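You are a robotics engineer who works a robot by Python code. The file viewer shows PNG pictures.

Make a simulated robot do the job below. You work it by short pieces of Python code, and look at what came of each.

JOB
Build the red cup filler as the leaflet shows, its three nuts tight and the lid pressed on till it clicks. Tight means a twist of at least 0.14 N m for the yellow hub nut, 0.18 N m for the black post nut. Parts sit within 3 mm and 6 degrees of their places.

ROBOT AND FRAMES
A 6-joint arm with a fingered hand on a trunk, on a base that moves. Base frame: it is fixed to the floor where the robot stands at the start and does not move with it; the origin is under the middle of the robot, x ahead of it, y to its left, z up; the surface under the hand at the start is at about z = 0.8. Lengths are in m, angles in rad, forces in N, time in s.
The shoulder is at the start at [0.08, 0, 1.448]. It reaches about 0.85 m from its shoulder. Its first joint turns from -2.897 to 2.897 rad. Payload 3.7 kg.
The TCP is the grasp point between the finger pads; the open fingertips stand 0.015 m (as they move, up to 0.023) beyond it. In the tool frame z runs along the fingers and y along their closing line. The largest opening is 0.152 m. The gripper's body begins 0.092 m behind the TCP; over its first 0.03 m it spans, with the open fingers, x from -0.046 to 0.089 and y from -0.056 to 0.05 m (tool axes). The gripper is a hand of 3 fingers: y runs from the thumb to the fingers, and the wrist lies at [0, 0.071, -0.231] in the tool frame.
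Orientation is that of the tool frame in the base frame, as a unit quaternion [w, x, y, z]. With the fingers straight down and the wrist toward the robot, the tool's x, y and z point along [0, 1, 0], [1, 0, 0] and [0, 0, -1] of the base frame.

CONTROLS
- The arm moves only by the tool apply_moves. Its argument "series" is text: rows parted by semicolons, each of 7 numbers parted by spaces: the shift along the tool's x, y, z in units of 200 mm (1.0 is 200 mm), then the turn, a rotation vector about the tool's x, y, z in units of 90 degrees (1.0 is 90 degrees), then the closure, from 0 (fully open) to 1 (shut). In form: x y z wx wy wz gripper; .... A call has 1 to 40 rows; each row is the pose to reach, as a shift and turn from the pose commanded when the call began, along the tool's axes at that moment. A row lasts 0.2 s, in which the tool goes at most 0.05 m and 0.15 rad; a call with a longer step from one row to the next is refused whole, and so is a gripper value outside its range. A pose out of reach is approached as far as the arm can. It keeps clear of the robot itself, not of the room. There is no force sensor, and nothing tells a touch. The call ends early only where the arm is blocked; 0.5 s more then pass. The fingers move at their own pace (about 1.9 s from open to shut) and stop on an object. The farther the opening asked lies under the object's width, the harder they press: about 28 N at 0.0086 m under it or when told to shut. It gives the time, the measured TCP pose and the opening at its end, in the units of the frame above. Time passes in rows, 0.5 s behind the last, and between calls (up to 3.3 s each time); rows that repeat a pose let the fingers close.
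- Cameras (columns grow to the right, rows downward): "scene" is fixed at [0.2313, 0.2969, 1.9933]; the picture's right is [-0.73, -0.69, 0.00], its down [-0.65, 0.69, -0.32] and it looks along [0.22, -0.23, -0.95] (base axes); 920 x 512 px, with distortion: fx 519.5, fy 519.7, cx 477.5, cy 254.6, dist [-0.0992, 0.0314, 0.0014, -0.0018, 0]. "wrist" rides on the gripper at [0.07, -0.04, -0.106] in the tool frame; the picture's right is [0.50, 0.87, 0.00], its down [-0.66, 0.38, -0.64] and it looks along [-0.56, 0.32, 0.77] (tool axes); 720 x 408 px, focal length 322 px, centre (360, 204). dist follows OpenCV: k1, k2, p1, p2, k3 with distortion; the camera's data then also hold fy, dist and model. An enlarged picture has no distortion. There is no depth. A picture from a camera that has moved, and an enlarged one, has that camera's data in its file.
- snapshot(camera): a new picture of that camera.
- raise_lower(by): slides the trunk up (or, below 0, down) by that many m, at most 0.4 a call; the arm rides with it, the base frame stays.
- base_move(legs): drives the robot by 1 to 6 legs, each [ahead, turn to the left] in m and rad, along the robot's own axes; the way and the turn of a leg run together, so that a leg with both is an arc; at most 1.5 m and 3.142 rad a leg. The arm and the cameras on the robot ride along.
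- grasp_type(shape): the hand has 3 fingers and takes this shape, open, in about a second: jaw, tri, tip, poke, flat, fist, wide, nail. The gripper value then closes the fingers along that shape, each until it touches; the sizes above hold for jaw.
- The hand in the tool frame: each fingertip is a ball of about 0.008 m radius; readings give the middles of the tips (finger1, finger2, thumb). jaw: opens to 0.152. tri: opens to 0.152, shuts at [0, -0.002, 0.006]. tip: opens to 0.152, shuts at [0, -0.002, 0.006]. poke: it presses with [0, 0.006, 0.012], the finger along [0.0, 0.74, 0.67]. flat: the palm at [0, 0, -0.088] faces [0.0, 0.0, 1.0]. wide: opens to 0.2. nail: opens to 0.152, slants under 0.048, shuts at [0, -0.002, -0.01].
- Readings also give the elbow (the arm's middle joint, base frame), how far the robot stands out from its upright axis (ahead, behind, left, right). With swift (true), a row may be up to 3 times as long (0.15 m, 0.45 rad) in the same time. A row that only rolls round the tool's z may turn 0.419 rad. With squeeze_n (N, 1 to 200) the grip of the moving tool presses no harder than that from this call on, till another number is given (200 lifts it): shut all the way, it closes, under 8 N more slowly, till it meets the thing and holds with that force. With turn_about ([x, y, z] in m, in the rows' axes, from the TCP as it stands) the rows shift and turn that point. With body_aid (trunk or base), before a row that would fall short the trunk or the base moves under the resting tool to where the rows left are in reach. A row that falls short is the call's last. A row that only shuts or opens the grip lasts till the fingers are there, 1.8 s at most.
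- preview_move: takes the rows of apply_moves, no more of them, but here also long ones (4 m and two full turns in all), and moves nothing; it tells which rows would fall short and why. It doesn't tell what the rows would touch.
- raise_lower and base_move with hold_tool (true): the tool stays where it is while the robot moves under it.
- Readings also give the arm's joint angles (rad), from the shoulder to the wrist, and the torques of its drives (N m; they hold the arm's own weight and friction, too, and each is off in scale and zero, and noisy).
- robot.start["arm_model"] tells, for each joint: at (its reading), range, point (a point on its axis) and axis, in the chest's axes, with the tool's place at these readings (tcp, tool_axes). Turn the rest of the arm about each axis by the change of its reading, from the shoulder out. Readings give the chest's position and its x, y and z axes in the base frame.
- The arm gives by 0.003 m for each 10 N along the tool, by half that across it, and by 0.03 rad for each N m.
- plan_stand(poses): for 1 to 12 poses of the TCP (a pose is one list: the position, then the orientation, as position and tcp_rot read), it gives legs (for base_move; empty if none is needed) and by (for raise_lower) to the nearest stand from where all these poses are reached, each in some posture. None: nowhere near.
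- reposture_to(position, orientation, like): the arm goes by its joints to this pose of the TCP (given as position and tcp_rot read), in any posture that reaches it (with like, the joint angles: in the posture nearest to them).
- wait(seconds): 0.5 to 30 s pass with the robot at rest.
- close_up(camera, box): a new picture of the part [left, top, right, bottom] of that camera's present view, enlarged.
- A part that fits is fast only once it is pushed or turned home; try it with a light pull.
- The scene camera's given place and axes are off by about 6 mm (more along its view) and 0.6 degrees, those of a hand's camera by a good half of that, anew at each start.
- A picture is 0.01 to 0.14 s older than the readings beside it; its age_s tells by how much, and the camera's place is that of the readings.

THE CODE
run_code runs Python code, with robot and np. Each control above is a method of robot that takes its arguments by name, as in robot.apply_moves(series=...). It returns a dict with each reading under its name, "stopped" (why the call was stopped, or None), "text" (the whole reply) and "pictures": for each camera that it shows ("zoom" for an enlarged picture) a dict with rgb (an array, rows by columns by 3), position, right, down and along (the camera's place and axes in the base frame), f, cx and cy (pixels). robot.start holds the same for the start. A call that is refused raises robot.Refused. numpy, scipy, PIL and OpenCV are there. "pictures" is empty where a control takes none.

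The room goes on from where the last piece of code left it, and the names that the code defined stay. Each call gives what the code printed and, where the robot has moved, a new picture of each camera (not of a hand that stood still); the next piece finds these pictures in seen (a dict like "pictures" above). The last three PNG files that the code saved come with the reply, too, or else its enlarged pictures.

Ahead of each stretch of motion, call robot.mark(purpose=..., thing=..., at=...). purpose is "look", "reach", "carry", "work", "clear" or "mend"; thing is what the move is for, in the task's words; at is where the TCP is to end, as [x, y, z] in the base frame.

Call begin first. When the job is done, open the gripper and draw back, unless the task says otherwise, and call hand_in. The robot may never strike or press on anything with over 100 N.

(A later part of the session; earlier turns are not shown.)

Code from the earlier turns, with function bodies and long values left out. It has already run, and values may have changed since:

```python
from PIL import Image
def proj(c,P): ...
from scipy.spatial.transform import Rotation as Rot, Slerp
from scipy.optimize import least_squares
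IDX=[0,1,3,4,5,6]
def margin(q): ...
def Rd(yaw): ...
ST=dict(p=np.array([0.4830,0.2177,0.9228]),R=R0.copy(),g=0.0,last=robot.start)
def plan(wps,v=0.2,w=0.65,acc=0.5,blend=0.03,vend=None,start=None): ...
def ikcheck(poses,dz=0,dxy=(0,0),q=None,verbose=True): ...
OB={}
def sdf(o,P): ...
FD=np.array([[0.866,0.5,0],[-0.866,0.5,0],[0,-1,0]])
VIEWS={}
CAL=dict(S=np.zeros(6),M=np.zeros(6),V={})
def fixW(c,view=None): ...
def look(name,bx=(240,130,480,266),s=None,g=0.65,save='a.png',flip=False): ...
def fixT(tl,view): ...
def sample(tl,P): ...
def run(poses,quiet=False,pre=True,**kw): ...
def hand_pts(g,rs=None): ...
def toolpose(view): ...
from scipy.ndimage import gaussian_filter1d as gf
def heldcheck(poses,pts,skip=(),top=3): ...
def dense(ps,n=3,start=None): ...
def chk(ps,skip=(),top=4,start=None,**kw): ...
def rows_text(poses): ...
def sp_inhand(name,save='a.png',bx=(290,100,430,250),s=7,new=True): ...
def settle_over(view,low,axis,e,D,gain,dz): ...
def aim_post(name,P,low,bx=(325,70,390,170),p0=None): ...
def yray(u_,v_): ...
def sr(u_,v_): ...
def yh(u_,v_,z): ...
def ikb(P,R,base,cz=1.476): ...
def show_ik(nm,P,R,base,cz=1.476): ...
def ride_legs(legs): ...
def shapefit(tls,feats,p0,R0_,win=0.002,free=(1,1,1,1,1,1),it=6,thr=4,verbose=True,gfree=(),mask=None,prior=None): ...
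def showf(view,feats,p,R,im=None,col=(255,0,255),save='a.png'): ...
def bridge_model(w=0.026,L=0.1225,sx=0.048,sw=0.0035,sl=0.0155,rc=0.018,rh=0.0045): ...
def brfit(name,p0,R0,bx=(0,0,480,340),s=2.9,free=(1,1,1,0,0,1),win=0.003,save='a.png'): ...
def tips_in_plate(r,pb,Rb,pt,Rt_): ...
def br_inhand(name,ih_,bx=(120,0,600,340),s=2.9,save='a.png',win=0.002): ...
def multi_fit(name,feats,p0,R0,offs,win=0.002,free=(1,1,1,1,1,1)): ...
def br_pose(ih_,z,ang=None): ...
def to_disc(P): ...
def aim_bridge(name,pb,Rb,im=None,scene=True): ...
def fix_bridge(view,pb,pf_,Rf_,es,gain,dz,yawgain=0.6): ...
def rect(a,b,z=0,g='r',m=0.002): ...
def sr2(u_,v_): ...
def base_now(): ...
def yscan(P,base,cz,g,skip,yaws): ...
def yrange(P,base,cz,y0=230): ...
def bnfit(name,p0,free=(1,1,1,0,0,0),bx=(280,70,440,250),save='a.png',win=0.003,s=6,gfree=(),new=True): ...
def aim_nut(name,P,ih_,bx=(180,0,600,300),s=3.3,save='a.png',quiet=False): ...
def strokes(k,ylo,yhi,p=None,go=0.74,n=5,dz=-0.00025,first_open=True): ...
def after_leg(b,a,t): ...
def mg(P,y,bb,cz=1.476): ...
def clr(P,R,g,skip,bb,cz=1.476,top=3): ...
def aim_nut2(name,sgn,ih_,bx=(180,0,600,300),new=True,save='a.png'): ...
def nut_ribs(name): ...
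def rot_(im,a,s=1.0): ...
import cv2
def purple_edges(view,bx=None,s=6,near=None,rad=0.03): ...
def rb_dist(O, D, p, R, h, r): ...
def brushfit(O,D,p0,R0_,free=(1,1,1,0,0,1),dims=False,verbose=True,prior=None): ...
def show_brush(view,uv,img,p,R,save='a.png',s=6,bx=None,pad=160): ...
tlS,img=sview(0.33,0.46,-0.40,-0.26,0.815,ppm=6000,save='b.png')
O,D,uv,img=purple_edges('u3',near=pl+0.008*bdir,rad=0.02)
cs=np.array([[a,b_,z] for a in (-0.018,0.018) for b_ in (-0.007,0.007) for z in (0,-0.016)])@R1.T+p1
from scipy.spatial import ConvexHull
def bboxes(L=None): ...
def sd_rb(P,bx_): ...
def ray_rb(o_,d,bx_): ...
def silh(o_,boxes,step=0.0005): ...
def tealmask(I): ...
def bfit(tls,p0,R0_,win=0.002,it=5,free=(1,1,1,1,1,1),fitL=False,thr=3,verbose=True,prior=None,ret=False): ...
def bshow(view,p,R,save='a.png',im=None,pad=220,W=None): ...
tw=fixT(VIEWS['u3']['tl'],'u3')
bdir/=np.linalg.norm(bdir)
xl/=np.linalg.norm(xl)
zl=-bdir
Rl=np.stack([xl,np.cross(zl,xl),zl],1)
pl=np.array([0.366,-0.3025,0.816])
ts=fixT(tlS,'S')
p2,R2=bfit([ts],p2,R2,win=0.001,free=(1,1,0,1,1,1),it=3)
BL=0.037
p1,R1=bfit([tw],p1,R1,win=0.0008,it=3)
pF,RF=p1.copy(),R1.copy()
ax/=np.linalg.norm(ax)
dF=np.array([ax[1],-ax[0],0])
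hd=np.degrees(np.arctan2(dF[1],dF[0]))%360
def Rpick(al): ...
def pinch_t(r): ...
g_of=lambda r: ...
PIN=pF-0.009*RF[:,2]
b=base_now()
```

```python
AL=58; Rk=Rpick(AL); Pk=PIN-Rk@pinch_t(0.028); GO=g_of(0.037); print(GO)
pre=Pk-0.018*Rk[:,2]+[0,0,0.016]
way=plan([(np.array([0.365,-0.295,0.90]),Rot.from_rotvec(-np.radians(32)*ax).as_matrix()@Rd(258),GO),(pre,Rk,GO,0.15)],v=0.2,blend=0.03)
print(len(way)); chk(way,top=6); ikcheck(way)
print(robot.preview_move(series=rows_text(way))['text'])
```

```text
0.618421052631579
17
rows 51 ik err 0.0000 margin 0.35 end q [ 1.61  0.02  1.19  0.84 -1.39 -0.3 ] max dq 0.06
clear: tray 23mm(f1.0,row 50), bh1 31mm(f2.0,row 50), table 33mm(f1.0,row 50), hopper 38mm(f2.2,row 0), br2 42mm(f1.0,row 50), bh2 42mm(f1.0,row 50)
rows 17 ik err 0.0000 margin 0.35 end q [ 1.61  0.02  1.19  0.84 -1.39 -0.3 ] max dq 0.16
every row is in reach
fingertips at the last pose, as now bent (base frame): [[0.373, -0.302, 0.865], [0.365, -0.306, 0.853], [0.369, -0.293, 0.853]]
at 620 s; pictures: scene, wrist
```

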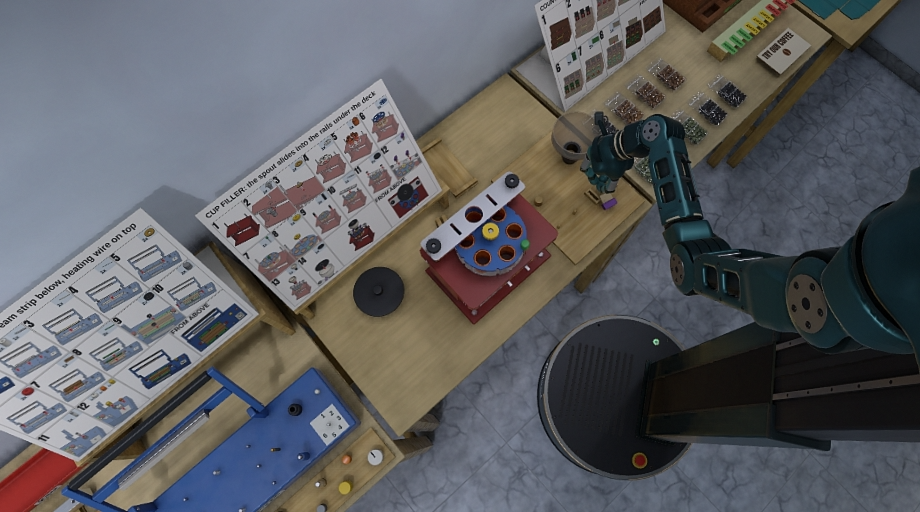

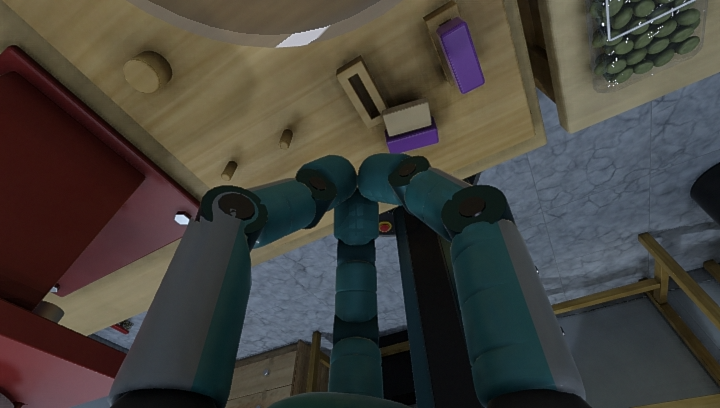

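```python
robot.mark(purpose='mend',thing='fallen purple brush',at=[float(v) for v in Pk])
run(way)
look('u4',(240,90,480,270),s=5.5,g=0.6,save=None); CAL['V']['u4']=np.zeros(6)
tw=fixT(VIEWS['u4']['tl'],'u4')
p1,R1=bfit([tw],pF,RF,win=0.004,free=(1,1,1,0,0,0),it=5)
p1,R1=bfit([tw],p1,R1,win=0.001,it=3)
bshow('u4',p1,R1,pad=400)
pt,Rt_=toolpose('u4'); print(pt,ST['p'],(p1-pF)*1000, np.degrees(Rot.from_matrix(R1@RF.T).as_rotvec()),np.degrees(Rot.from_matrix(Rt_@ST['R'].T).as_rotvec()))
```

```text
t 623.6 pos [ 0.3631 -0.2988  0.8594] err mm [1.8 2.2 0.2] rot err deg [0.24 0.5  0.39] w 0.0575 stopped None
u4 mount [ 0.07   -0.0408 -0.1056]
edges [175 132] inl 0.96 p [ 0.3666 -0.3042  0.8139] z [-0.9099  0.2758 -0.3099] ang 73.14 L 37.00 sd [0.05 0.08 0.11]
edges [176 132] inl 0.96 p [ 0.3665 -0.3042  0.814 ] z [-0.9116  0.2753 -0.3053] ang 73.27 L 37.00 sd [0.06 0.09 0.12 0.22 0.15 0.15]
[ 0.3622 -0.2985  0.8589] [ 0.3613 -0.301   0.8592] [ 1.0705 -1.945  -0.492 ] [0.2769 0.2066 0.1232] [0.3336 0.603  0.2951]
at 624 s; pictures: scene, wrist, a.png
```

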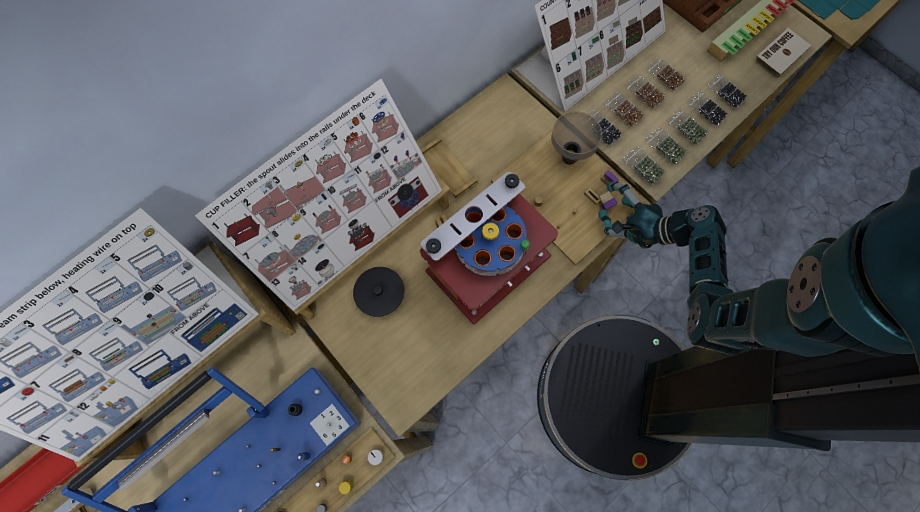

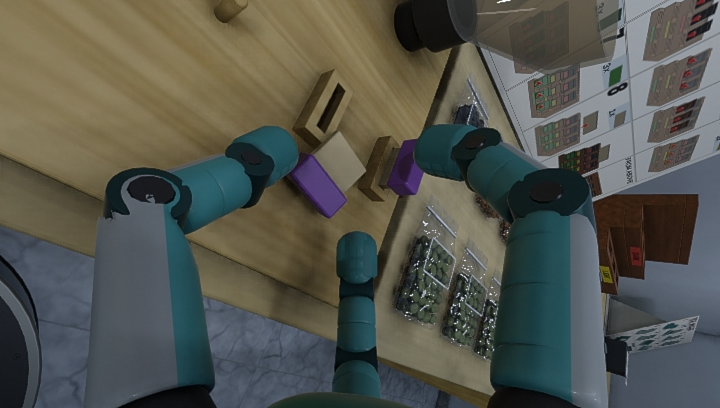

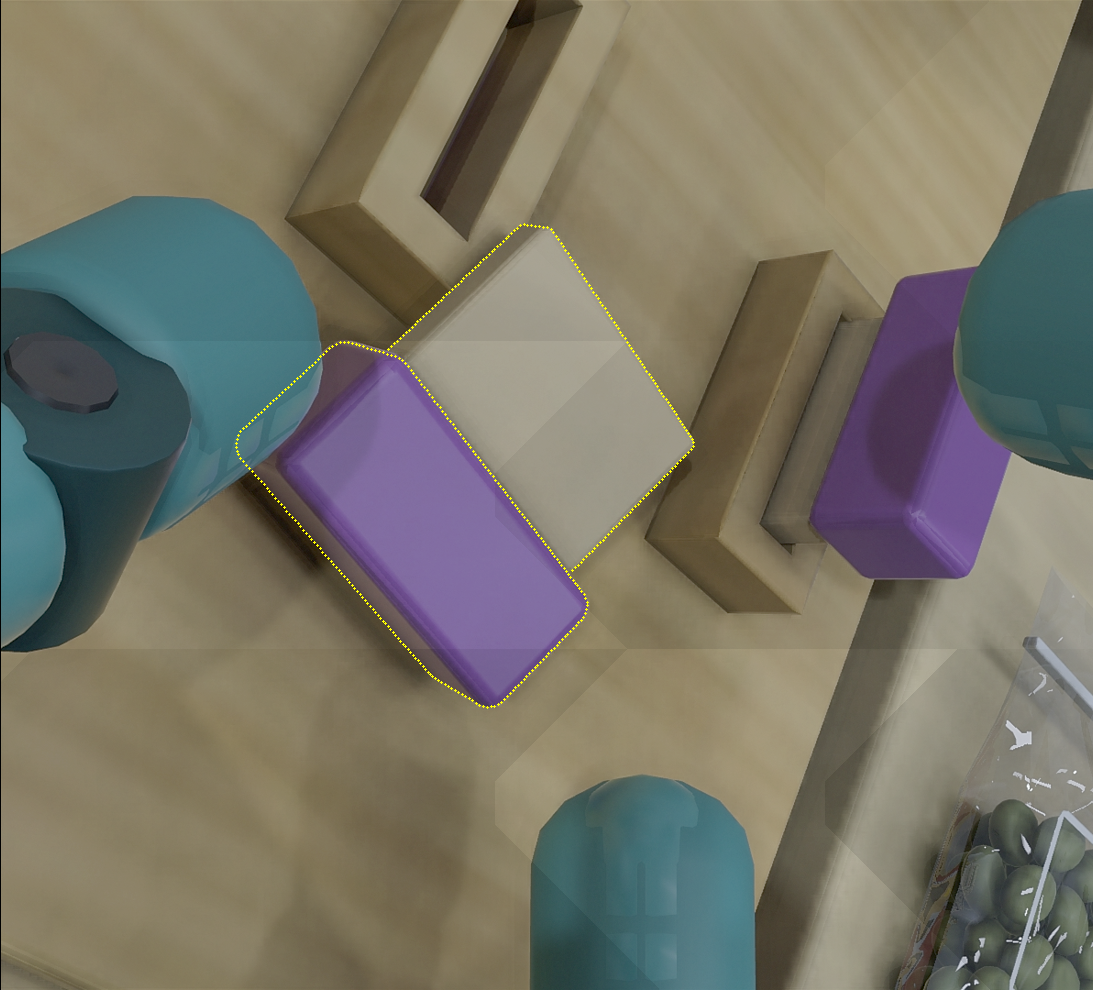

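```python
PINv=p1-0.009*R1[:,2]+[0,0,0.0005]
Pc=ST['p']+(PINv+[0,0,0.002]-Rt_@pinch_t(0.036)-pt)
rows=plan([(Pc+[0,0,0.006]-0.002*dF,None,g_of(0.036),0.08),(Pc,None,g_of(0.036),0.04)],blend=0.004)
r=run(rows); print(r['fingertips'])
def tips_in_brush(name,pB,RB_):
    pt,Rt_=toolpose(name); T=np.array(ST['last']['fingertips'])@Rt_.T+pt
    print('tips in brush frame (mm)\n',((T-pB)@RB_*1000).round(1),'z',T[:,2].round(4)); return T
look('u5',(240,90,480,290),s=5.5,g=0.6,save=None); CAL['V']['u5']=np.zeros(6)
tw=fixT(VIEWS['u5']['tl'],'u5')
p1,R1=bfit([tw],p1,R1,win=0.003,free=(1,1,1,0,0,0),it=5)
p1,R1=bfit([tw],p1,R1,win=0.001,it=3)
bshow('u5',p1,R1,pad=400); T=tips_in_brush('u5',p1,R1); print('tray z here',p1[2]-0.0064)
```

```text
t 624.6 pos [ 0.3799 -0.3072  0.8399] err mm [1.7 3.3 1.9] rot err deg [0.14 0.49 0.34] w 0.055 stopped None
[[0.0314, 0.0175, 0.0055], [-0.03, 0.0178, 0.0056], [0.0006, -0.0359, 0.0055]]
u5 mount [ 0.0689 -0.0418 -0.1051]
edges [191 133] inl 0.88 p [ 0.3674 -0.3031  0.8141] z [-0.9116  0.2753 -0.3053] ang 73.27 L 37.00 sd [0.04 0.08 0.1 ]
edges [190 133] inl 0.88 p [ 0.3675 -0.303   0.814 ] z [-0.9101  0.2767 -0.3084] ang 73.11 L 37.00 sd [0.05 0.09 0.12 0.25 0.17 0.15]
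tips in brush frame (mm)
 [[  0.9 -37.5 -49.9]
 [-30.1  -3.6  -9.2]
 [ 31.7  -3.7  -8.6]] z [0.8651 0.8202 0.8202]
tray z here 0.8076034486456303
at 625 s; pictures: scene, wrist, a.png
```

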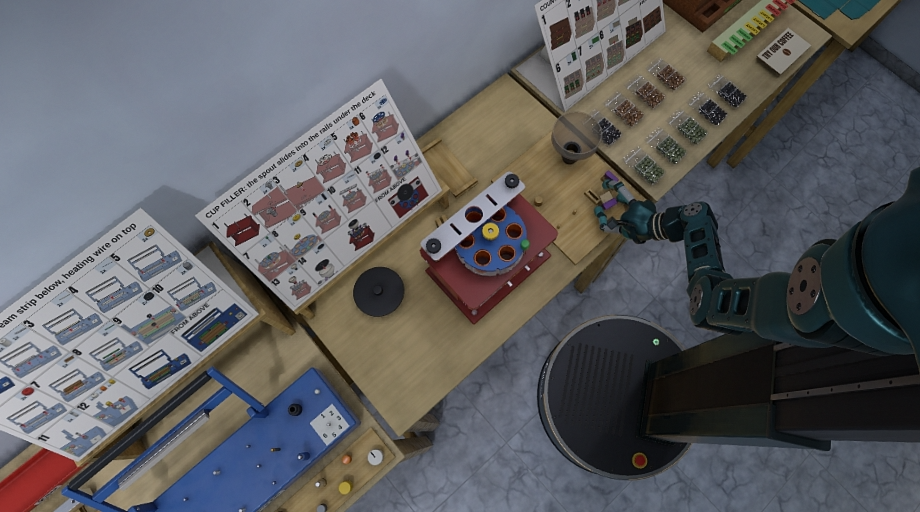

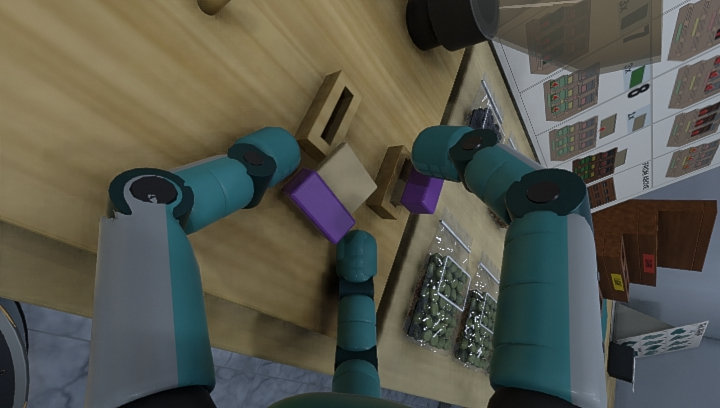

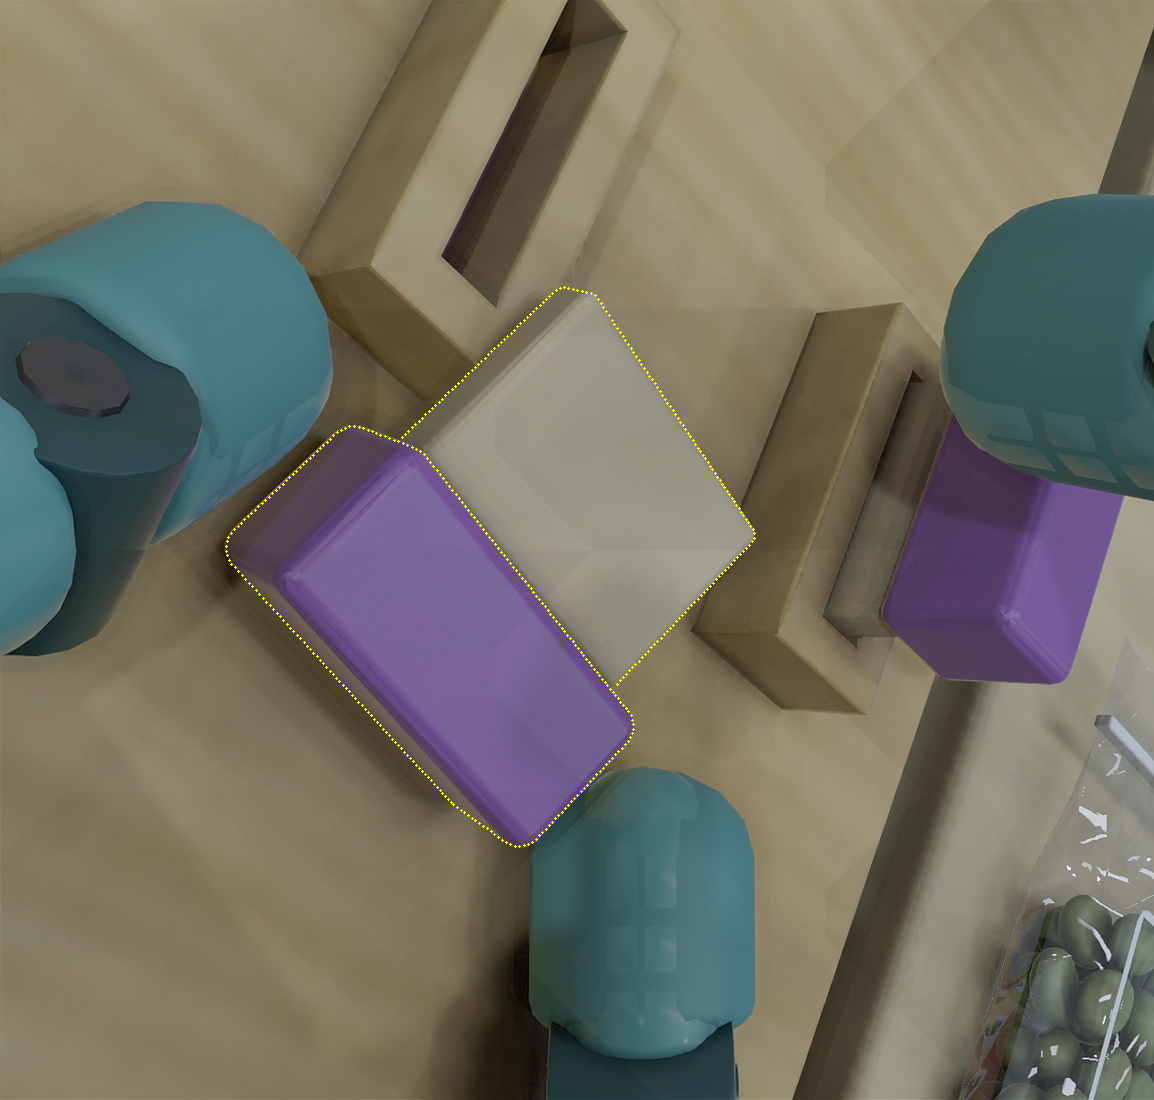

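```python
pt,Rt_=toolpose('u5')
want=p1+R1@np.array([0,-0.0014,-0.0092])
def cmd_for(r): return ST['p']+(want-Rt_@pinch_t(r)-pt)
print((cmd_for(0.036)-ST['p'])*1000,(cmd_for(0.0285)-ST['p'])*1000)
R=ST['R']
rows=[(cmd_for(0.034)+[0,0,0.0008],R,g_of(0.034)),(cmd_for(0.032),R,g_of(0.032)),(cmd_for(0.030),R,g_of(0.030)),(cmd_for(0.0288),R,g_of(0.028)),(cmd_for(0.0285),R,g_of(0.026))]
r=run(rows,squeeze_n=14); print(r['fingertips'],[round(np.hypot(*f[:2]),4) for f in r['fingertips']])
look('u6',(240,90,480,290),s=5.5,g=0.6,save=None); CAL['V']['u6']=np.zeros(6)
tw=fixT(VIEWS['u6']['tl'],'u6')
p1,R1=bfit([tw],p1,R1,win=0.003,free=(1,1,1,0,0,0),it=5)
p1,R1=bfit([tw],p1,R1,win=0.0015,it=4)
bshow('u6',p1,R1,pad=400); T=tips_in_brush('u6',p1,R1)
```

```text
[ 0.881  -0.6267 -1.1961] [-1.0523 -0.0399 -4.3552]
t 625.9 pos [ 0.3787 -0.308   0.8335] err mm [ 1.5  2.6 -0.1] rot err deg [0.14 0.49 0.34] w 0.0414 stopped None
[[0.0084, 0.0051, -0.0017], [-0.0222, 0.0135, 0.0043], [0.0002, -0.0282, 0.0048]] [np.float64(0.0098), np.float64(0.026), np.float64(0.0282)]
u6 mount [ 0.0699 -0.0378 -0.1059]
edges [141  69] inl 0.83 p [ 0.3703 -0.313   0.8058] z [-0.9101  0.2767 -0.3084] ang 73.11 L 37.00 sd [0.08 0.14 0.2 ]
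edges [147  78] inl 0.84 p [ 0.3692 -0.3105  0.8087] z [-0.8919  0.2604 -0.3696] ang 73.99 L 37.00 sd [0.07 0.12 0.15 0.57 0.17 0.36]
tips in brush frame (mm)
 [[  2.6 -27.8 -23.8]
 [-20.1 -10.3  -9. ]
 [ 27.2  -8.4  -8.4]] z [0.8434 0.8213 0.8199]
at 626 s; pictures: scene, wrist, a.png
```

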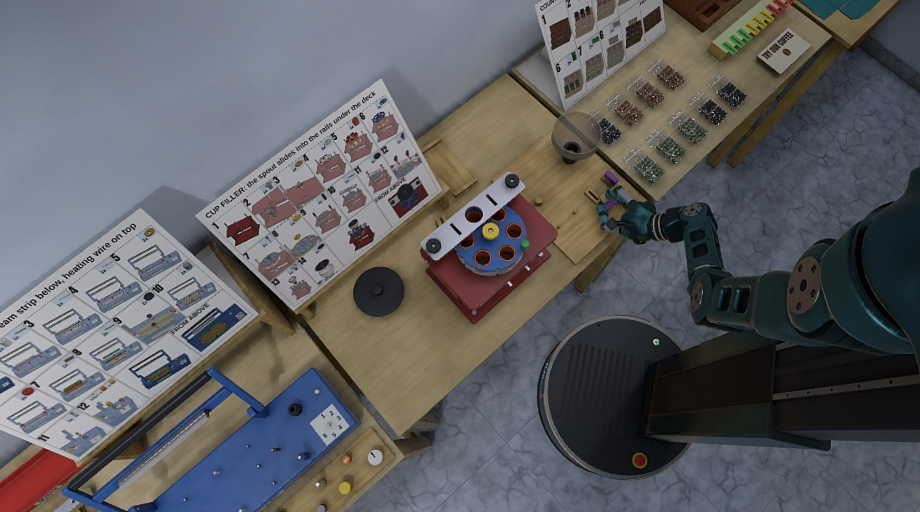

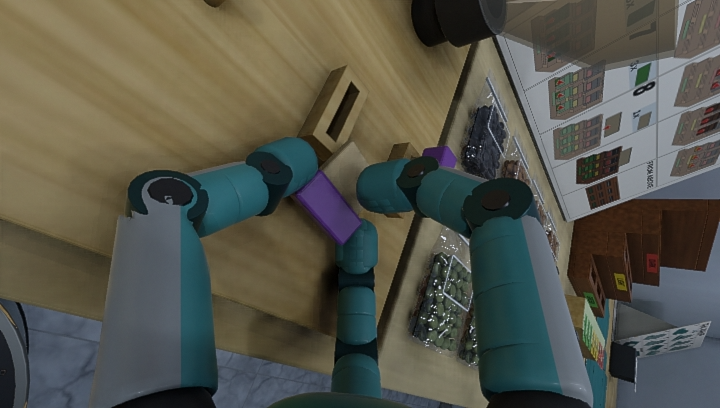

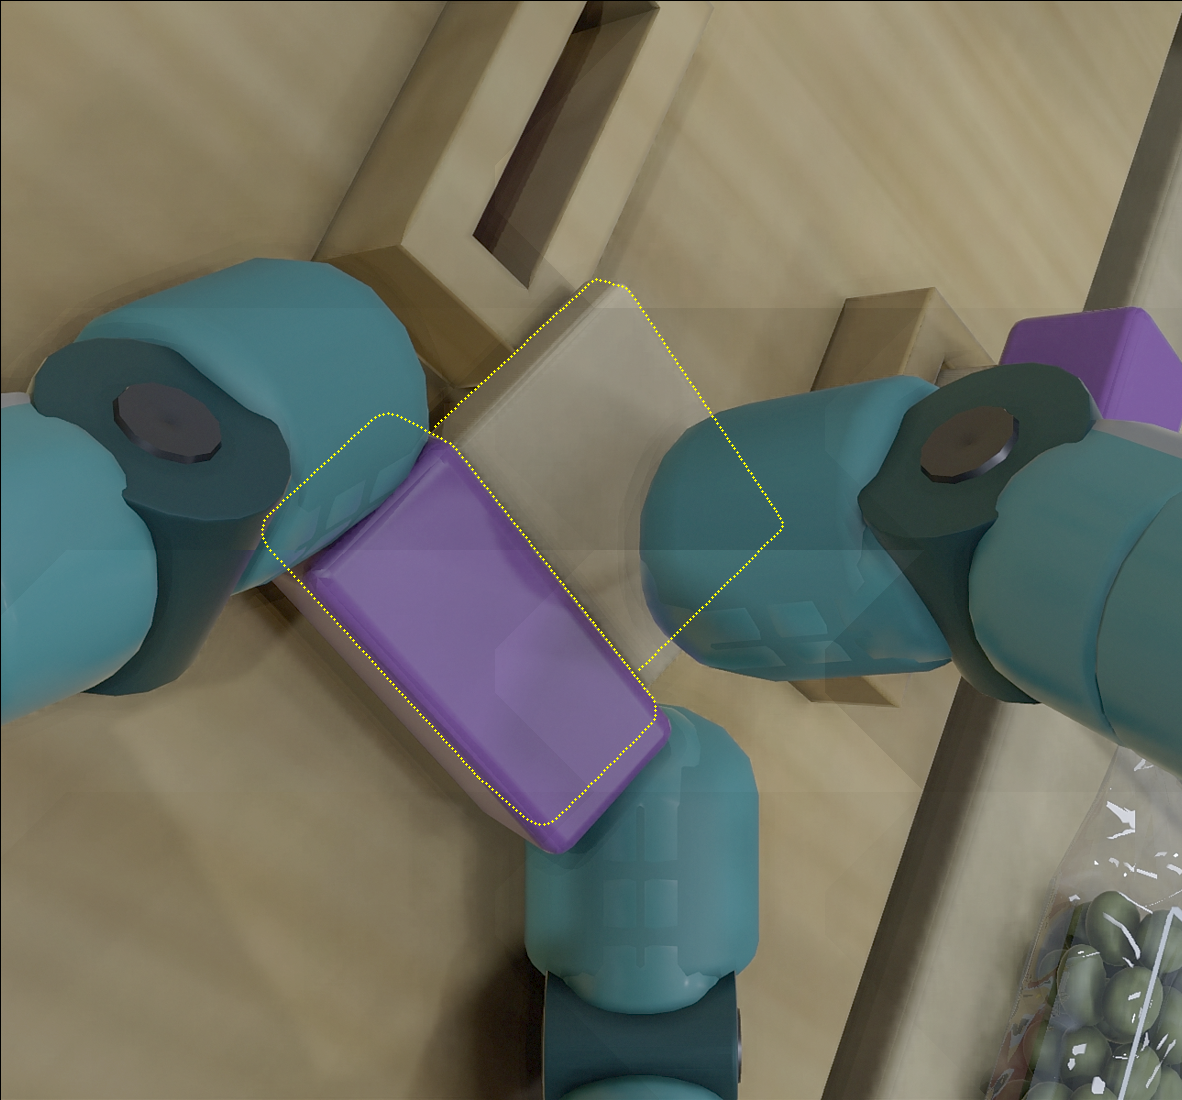

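```python
pt,Rt_=toolpose('u6')
p0=np.array([0.3675,-0.303,0.814]); 
best=None
for dx in (-0.001,0.001):
  for dy in (-0.002,0,0.002):
    pp_,RR_=bfit([tw],p0+[dx,dy,0],RF,win=0.0015,free=(1,1,0,0,0,0),it=3,verbose=False)
    pp_,RR_=bfit([tw],pp_,RR_,win=0.001,it=4)
p1,R1=pp_,RR_
bshow('u6',p1,R1,pad=300); T=tips_in_brush('u6',p1,R1)
```

```text
edges [155  73] inl 0.91 p [ 0.3659 -0.3049  0.8158] z [-0.9145  0.2849 -0.2873] ang 71.68 L 37.00 sd [0.05 0.11 0.13 0.55 0.2  0.35]
edges [138  71] inl 0.79 p [ 0.3668 -0.3026  0.8155] z [-0.9164  0.2786 -0.2872] ang 72.64 L 37.00 sd [0.06 0.11 0.13 0.59 0.2  0.37]
edges [136  71] inl 0.78 p [ 0.3669 -0.3022  0.8155] z [-0.9174  0.2765 -0.2862] ang 73.00 L 37.00 sd [0.06 0.12 0.13 0.63 0.21 0.39]
edges [147  74] inl 0.86 p [ 0.366  -0.3052  0.8155] z [-0.9178  0.2752 -0.2862] ang 73.17 L 37.00 sd [0.05 0.09 0.12 0.51 0.18 0.32]
edges [132  68] inl 0.76 p [ 0.3669 -0.3021  0.8155] z [-0.917   0.2783 -0.2859] ang 72.71 L 37.00 sd [0.06 0.11 0.13 0.78 0.23 0.48]
edges [130  74] inl 0.77 p [ 0.3675 -0.3003  0.8156] z [-0.9152  0.283  -0.2868] ang 72.06 L 37.00 sd [0.07 0.12 0.14 0.78 0.25 0.48]
tips in brush frame (mm)
 [[ -7.8 -21.6 -23.7]
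 [-29.4  -1.4 -10.9]
 [ 17.9  -2.5  -9.7]] z [0.8434 0.8213 0.8199]
at 626 s; pictures: a.png
```

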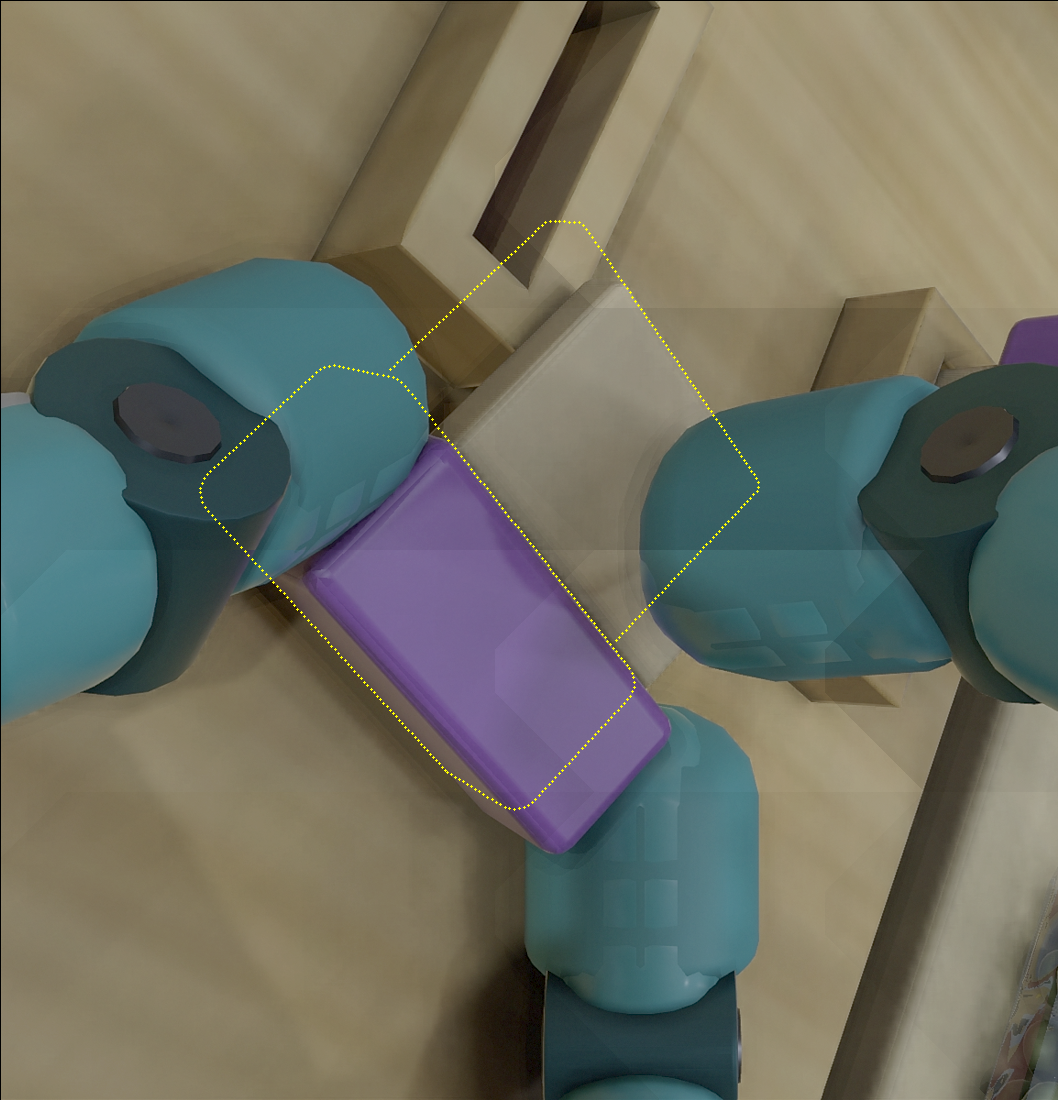

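```python
T=np.array(ST['last']['fingertips'])@Rt_.T+pt
mid=(T[1]+T[2])/2; p0=np.array([0.3659,-0.3049,0.8158]); p0=p0+RF[:,0]*((mid-p0)@RF[:,0])
p1,R1=bfit([tw],p0,RF,win=0.0015,free=(1,1,1,0,0,0),it=3)
p1,R1=bfit([tw],p1,R1,win=0.001,it=4)
bshow('u6',p1,R1,pad=300); T=tips_in_brush('u6',p1,R1)
ihB=(Rt_.T@(p1-pt),Rt_.T@R1); print(ihB[0]*1000,'blade below tool plane',np.degrees(np.arcsin(-ihB[1][2,2])))
```

```text
edges [141  78] inl 0.81 p [ 0.3654 -0.3058  0.8161] z [-0.9099  0.2758 -0.3099] ang 73.14 L 37.00 sd [0.06 0.13 0.18]
edges [123  79] inl 0.97 p [ 0.3656 -0.3065  0.8155] z [-0.9172  0.277  -0.2863] ang 73.04 L 37.00 sd [0.05 0.09 0.12 0.35 0.17 0.21]
tips in brush frame (mm)
 [[ -0.6 -22.  -23.6]
 [-23.   -2.6 -10.7]
 [ 24.4  -1.9  -9.8]] z [0.8434 0.8213 0.8199]
[-19.3605 -11.3591  -0.4304] blade below tool plane 40.67694727384921
at 626 s; pictures: a.png
```

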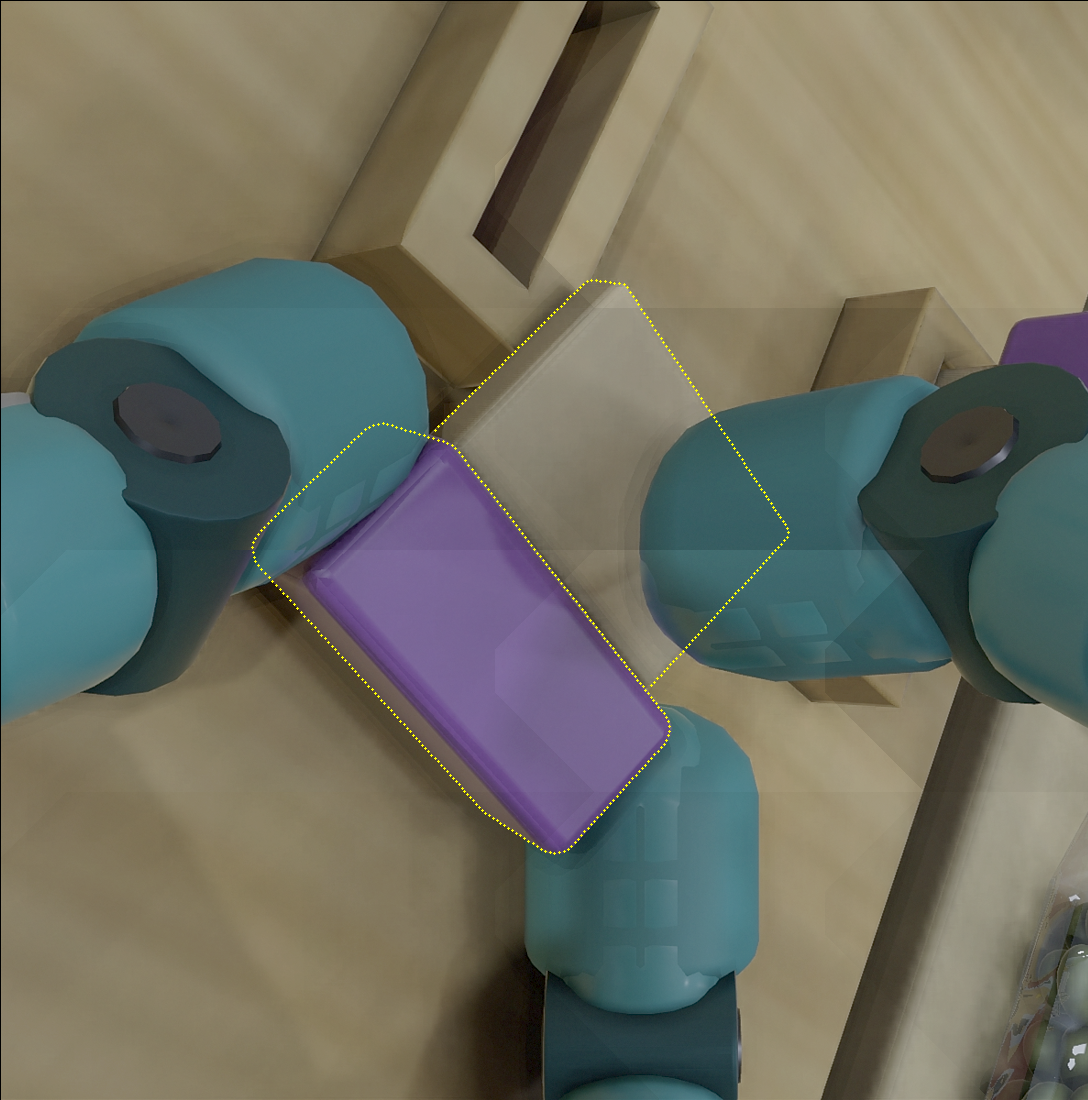

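```python
p=ST['p'].copy()
r=run(plan([(p+[0,0,0.025],None,None,0.04)])); print(r['fingertips'])
def inhand_brush(name,ih,bx=(240,90,480,290),win=0.0015,pad=300,save='a.png'):
    look(name,bx,s=5.5,g=0.6,save=None); CAL['V'][name]=np.zeros(6)
    tw=fixT(VIEWS[name]['tl'],name); pt,Rt_=toolpose(name)
    p1,R1=bfit([tw],pt+Rt_@ih[0],Rt_@ih[1],win=win,it=5)
    bshow(name,p1,R1,pad=pad,save=save); tips_in_brush(name,p1,R1)
    ih=(Rt_.T@(p1-pt),Rt_.T@R1); print('in hand',(ih[0]*1000).round(2),'blade below tool plane %.1f'%np.degrees(np.arccos(np.clip(-ih[1][:,2]@FD[0],-1,1))))
    return p1,R1,ih
p1,R1,ihB2=inhand_brush('u7',ihB)
```

```text
t 627.2 pos [ 0.3789 -0.3083  0.8621] err mm [1.7 2.3 3.5] rot err deg [0.28 0.58 0.27] w 0.041 stopped None
[[0.0071, 0.0044, -0.0024], [-0.0222, 0.0135, 0.0043], [0.0002, -0.0282, 0.0048]]
u7 mount [ 0.0689 -0.0418 -0.1048]
edges [121  78] inl 0.95 p [ 0.3662 -0.304   0.8416] z [-0.9164  0.2769 -0.2889] ang 73.05 L 37.00 sd [0.06 0.1  0.14 0.35 0.19 0.21]
tips in brush frame (mm)
 [[ -0.6 -21.4 -22.2]
 [-23.   -2.5 -10.7]
 [ 24.3  -1.7  -9.8]] z [0.8685 0.8473 0.8459]
in hand [-19.27 -11.37  -0.55] blade below tool plane 40.5
at 627 s; pictures: scene, wrist, a.png
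```

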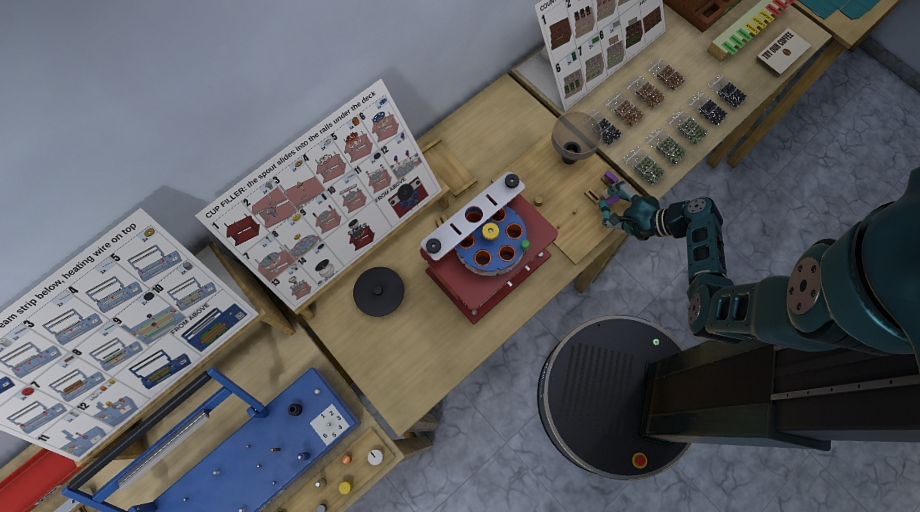

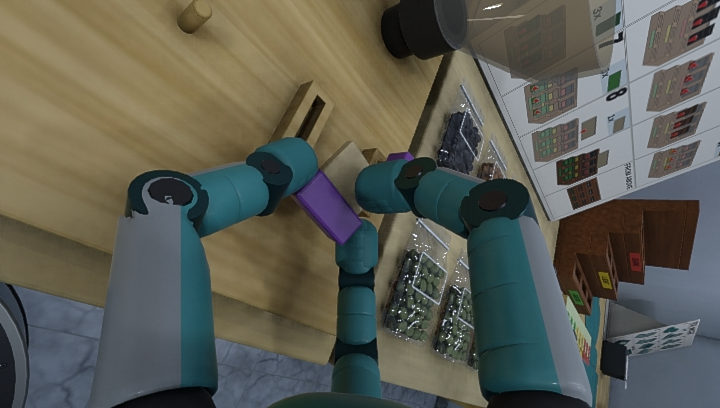

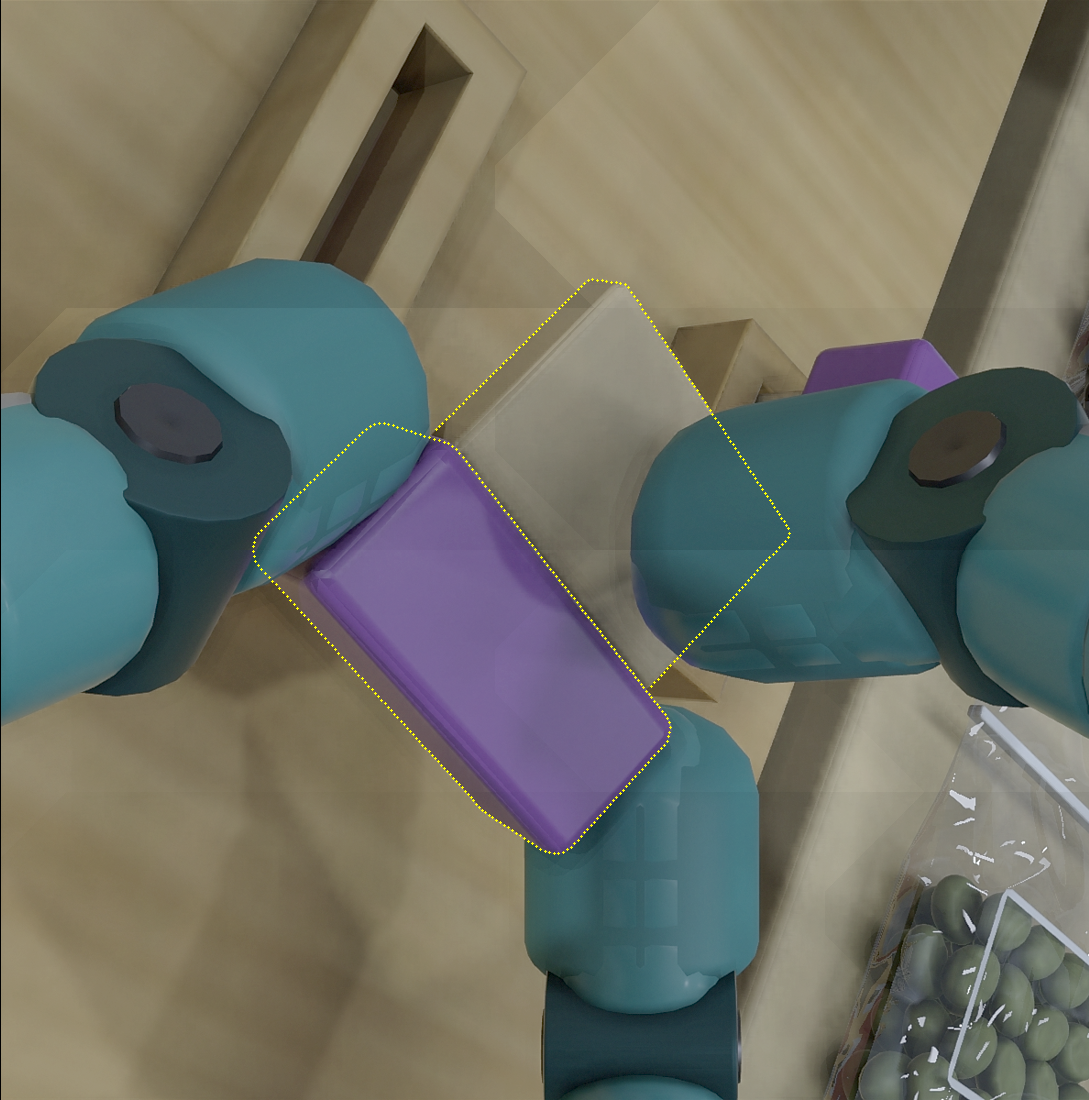

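```python
ihB=ihB2
tipsT=np.array(ST['last']['fingertips']); PINT=(tipsT[1]+tipsT[2])/2; print(PINT)
def hand_pts2(rs):
    return hand_pts(0.75,rs)
def clr2(P,R,rs,skip,bb,cz=1.476,top=3):
    q,e=ikb(P,R,bb,cz); pts,rad,nm=hand_pts(0.75,rs); PP=pts@R.T+P
    w=sorted((lambda d:(round(d.min()*1000),n+':'+nm[d.argmin()]))(sdf(o_,PP)-rad) for n,o_ in OB.items() if n not in skip)[:top]
    return 'e %.1f mg %.2f %s'%(e*1000,margin(q),w)
def piv_pose(peg,yaw,lam,phi,gap=0.0,dz=0.0):
    d=Rd(yaw)@FD[0]; a=np.cross([0,0,1],d)
    R=Rot.from_rotvec(np.radians(lam)*a).as_matrix()@Rd(yaw)
    bd=np.cos(np.radians(phi))*d-np.sin(np.radians(phi))*np.array([0,0,1.0]); nu=np.sin(np.radians(phi))*d+np.cos(np.radians(phi))*np.array([0,0,1.0])
    C=peg-d*(0.004+gap)+[0,0,-0.0055+dz]
    pin=C-0.0265*bd-0.0008*nu
    return pin-R@PINT,R
PEG=np.array([0.4226,-0.2303,0.826]); RS=(0.008,0.026,0.028)
for yaw in (185,195,205):
    for lam in (0,12,20,28):
        P,R=piv_pose(PEG,yaw,lam,40.5+lam); print(yaw,lam,'z',R[:,2].round(2),clr2(P,R,RS,(),b))
    P,R=piv_pose(PEG,yaw,0,90); print(yaw,'end',clr2(P,R,RS,(),b))
```

```text
[-0.011  -0.0073  0.0046]
185 0 z [ 0.  0. -1.] e 0.0 mg 0.63 [(7, 'peg2:f0.0'), (11, 'hopper:cam'), (17, 'peg1:f1.0')]
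185 12 z [ 0.09  0.19 -0.98] e 0.0 mg 0.85 [(-1, 'hopper:cam'), (6, 'peg2:f0.0'), (23, 'peg1:f1.0')]
185 20 z [ 0.14  0.31 -0.94] e 0.0 mg 0.98 [(-5, 'hopper:cam'), (5, 'peg2:f0.0'), (23, 'tray:f0.0')]
185 28 z [ 0.2   0.43 -0.88] e 0.0 mg 0.79 [(1, 'hopper:cam'), (4, 'peg2:f0.0'), (20, 'tray:f0.0')]
185 end e 0.0 mg 0.67 [(20, 'hopper:cam'), (20, 'peg2:f0.0'), (29, 'tray:f2.0')]
195 0 z [ 0.  0. -1.] e 0.0 mg 0.86 [(7, 'peg2:f0.0'), (11, 'hopper:cam'), (19, 'tray:f2.0')]
195 12 z [ 0.05  0.2  -0.98] e 0.0 mg 0.95 [(-2, 'hopper:cam'), (6, 'peg2:f0.0'), (23, 'tray:f2.0')]
195 20 z [ 0.09  0.33 -0.94] e 0.0 mg 0.86 [(-12, 'hopper:cam'), (5, 'peg2:f0.0'), (23, 'tray:f0.0')]
195 28 z [ 0.12  0.45 -0.88] e 0.0 mg 0.54 [(-20, 'hopper:cam'), (4, 'peg2:f0.0'), (13, 'hcone1:cam')]
195 end e 0.0 mg 0.89 [(20, 'hopper:cam'), (20, 'peg2:f0.0'), (29, 'tray:f2.0')]
205 0 z [ 0.  0. -1.] e 0.0 mg 0.95 [(7, 'peg2:f0.0'), (14, 'hopper:cam'), (19, 'tray:f2.0')]
205 12 z [ 0.02  0.21 -0.98] e 0.0 mg 0.84 [(-2, 'hopper:cam'), (6, 'peg2:f0.0'), (23, 'tray:f2.0')]
205 20 z [ 0.03  0.34 -0.94] e 0.0 mg 0.68 [(-12, 'hopper:cam'), (5, 'peg2:f0.0'), (23, 'tray:f0.0')]
205 28 z [ 0.04  0.47 -0.88] e 8.2 mg -0.18 [(-25, 'hopper:cam'), (4, 'peg2:f0.0'), (13, 'hcone1:cam')]
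205 end e 0.0 mg 0.89 [(20, 'hopper:cam'), (20, 'peg2:f0.0'), (29, 'tray:f2.0')]
at 627 s; pictures: none, as the robot has not moved
```

```python
P0,R0p=piv_pose(PEG,205.4,0,40.5,gap=0.006,dz=-0.001); P0=P0+[-0.001,-0.002,0]
way=plan([(np.array([0.385,-0.27,0.895]),Rot.from_rotvec(-np.radians(30)*ax).as_matrix()@Rd(252),None),(P0+[-0.003,0,0.03],R0p,None),(P0,R0p,None,0.06)],v=0.16,blend=0.02)
HPT=np.array([[a_,b_,z_] for a_,b_,z_ in [(sx*0.018,sy*0.007,z) for sx in(-1,0,1) for sy in(-1,1) for z in (0,-0.016)]+[(sx*0.015,sy*0.003,-0.037) for sx in (-1,-.5,0,.5,1) for sy in (-1,1)]])
def chk2(ps,rs,skip=(),top=5):
    pts,rad,nm=hand_pts(0.75,rs); out={}
    for i,(p_,R_,g_) in enumerate(dense(ps)):
        PP=pts@R_.T+p_
        for n,o_ in OB.items():
            if n in skip: continue
            d_=sdf(o_,PP)-rad
            if n not in out or d_.min()<out[n][0]: out[n]=(d_.min(),nm[d_.argmin()],i)
    print('clear:',', '.join('%s %.0fmm(%s,%d)'%(n,v[0]*1000,v[1],v[2]) for n,v in sorted(out.items(),key=lambda x:x[1][0])[:top])); return min(v[0] for v in out.values())
c_=chk2(way,RS); heldcheck(way,HPT@ihB[1].T+ihB[0]); ikcheck(way); print(len(way))
if c_>0.005:
    run(way)
    p1,R1,ih_=inhand_brush('u8',ihB,bx=(240,60,480,270),pad=420)
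```

```text
clear: peg2 6mm(f0.0,50), hopper 15mm(cam,50), tray 18mm(f2.0,50), bh1 21mm(f2.0,0), br2 23mm(f1.0,0)
held: peg2 4mm(row 16), tray 6mm(row 16), peg1 14mm(row 16)
rows 17 ik err 0.0000 margin 0.46 end q [ 1.05  0.22  1.18  0.65 -1.06  1.94] max dq 0.20
17
t 631.1 pos [ 0.4233 -0.2129  0.8421] err mm [1.2 1.9 1.4] rot err deg [-0.13  0.22  0.18] w 0.0392 stopped None
u8 mount [ 0.0696 -0.0409 -0.1048]
edges [127  77] inl 0.98 p [ 0.4249 -0.1896  0.8418] z [0.063  0.7604 0.6463] ang -5.02 L 37.00 sd [0.07 0.08 0.13 0.28 0.32 0.2 ]
tips in brush frame (mm)
 [[ -0.1 -20.8 -24.1]
 [-22.5  -2.1 -10.3]
 [ 23.9  -1.3 -10.9]] z [0.8421 0.8367 0.836 ]
in hand [-19.33 -11.04  -0.16] blade below tool plane 40.4
at 631 s; pictures: scene, wrist, a.png
```

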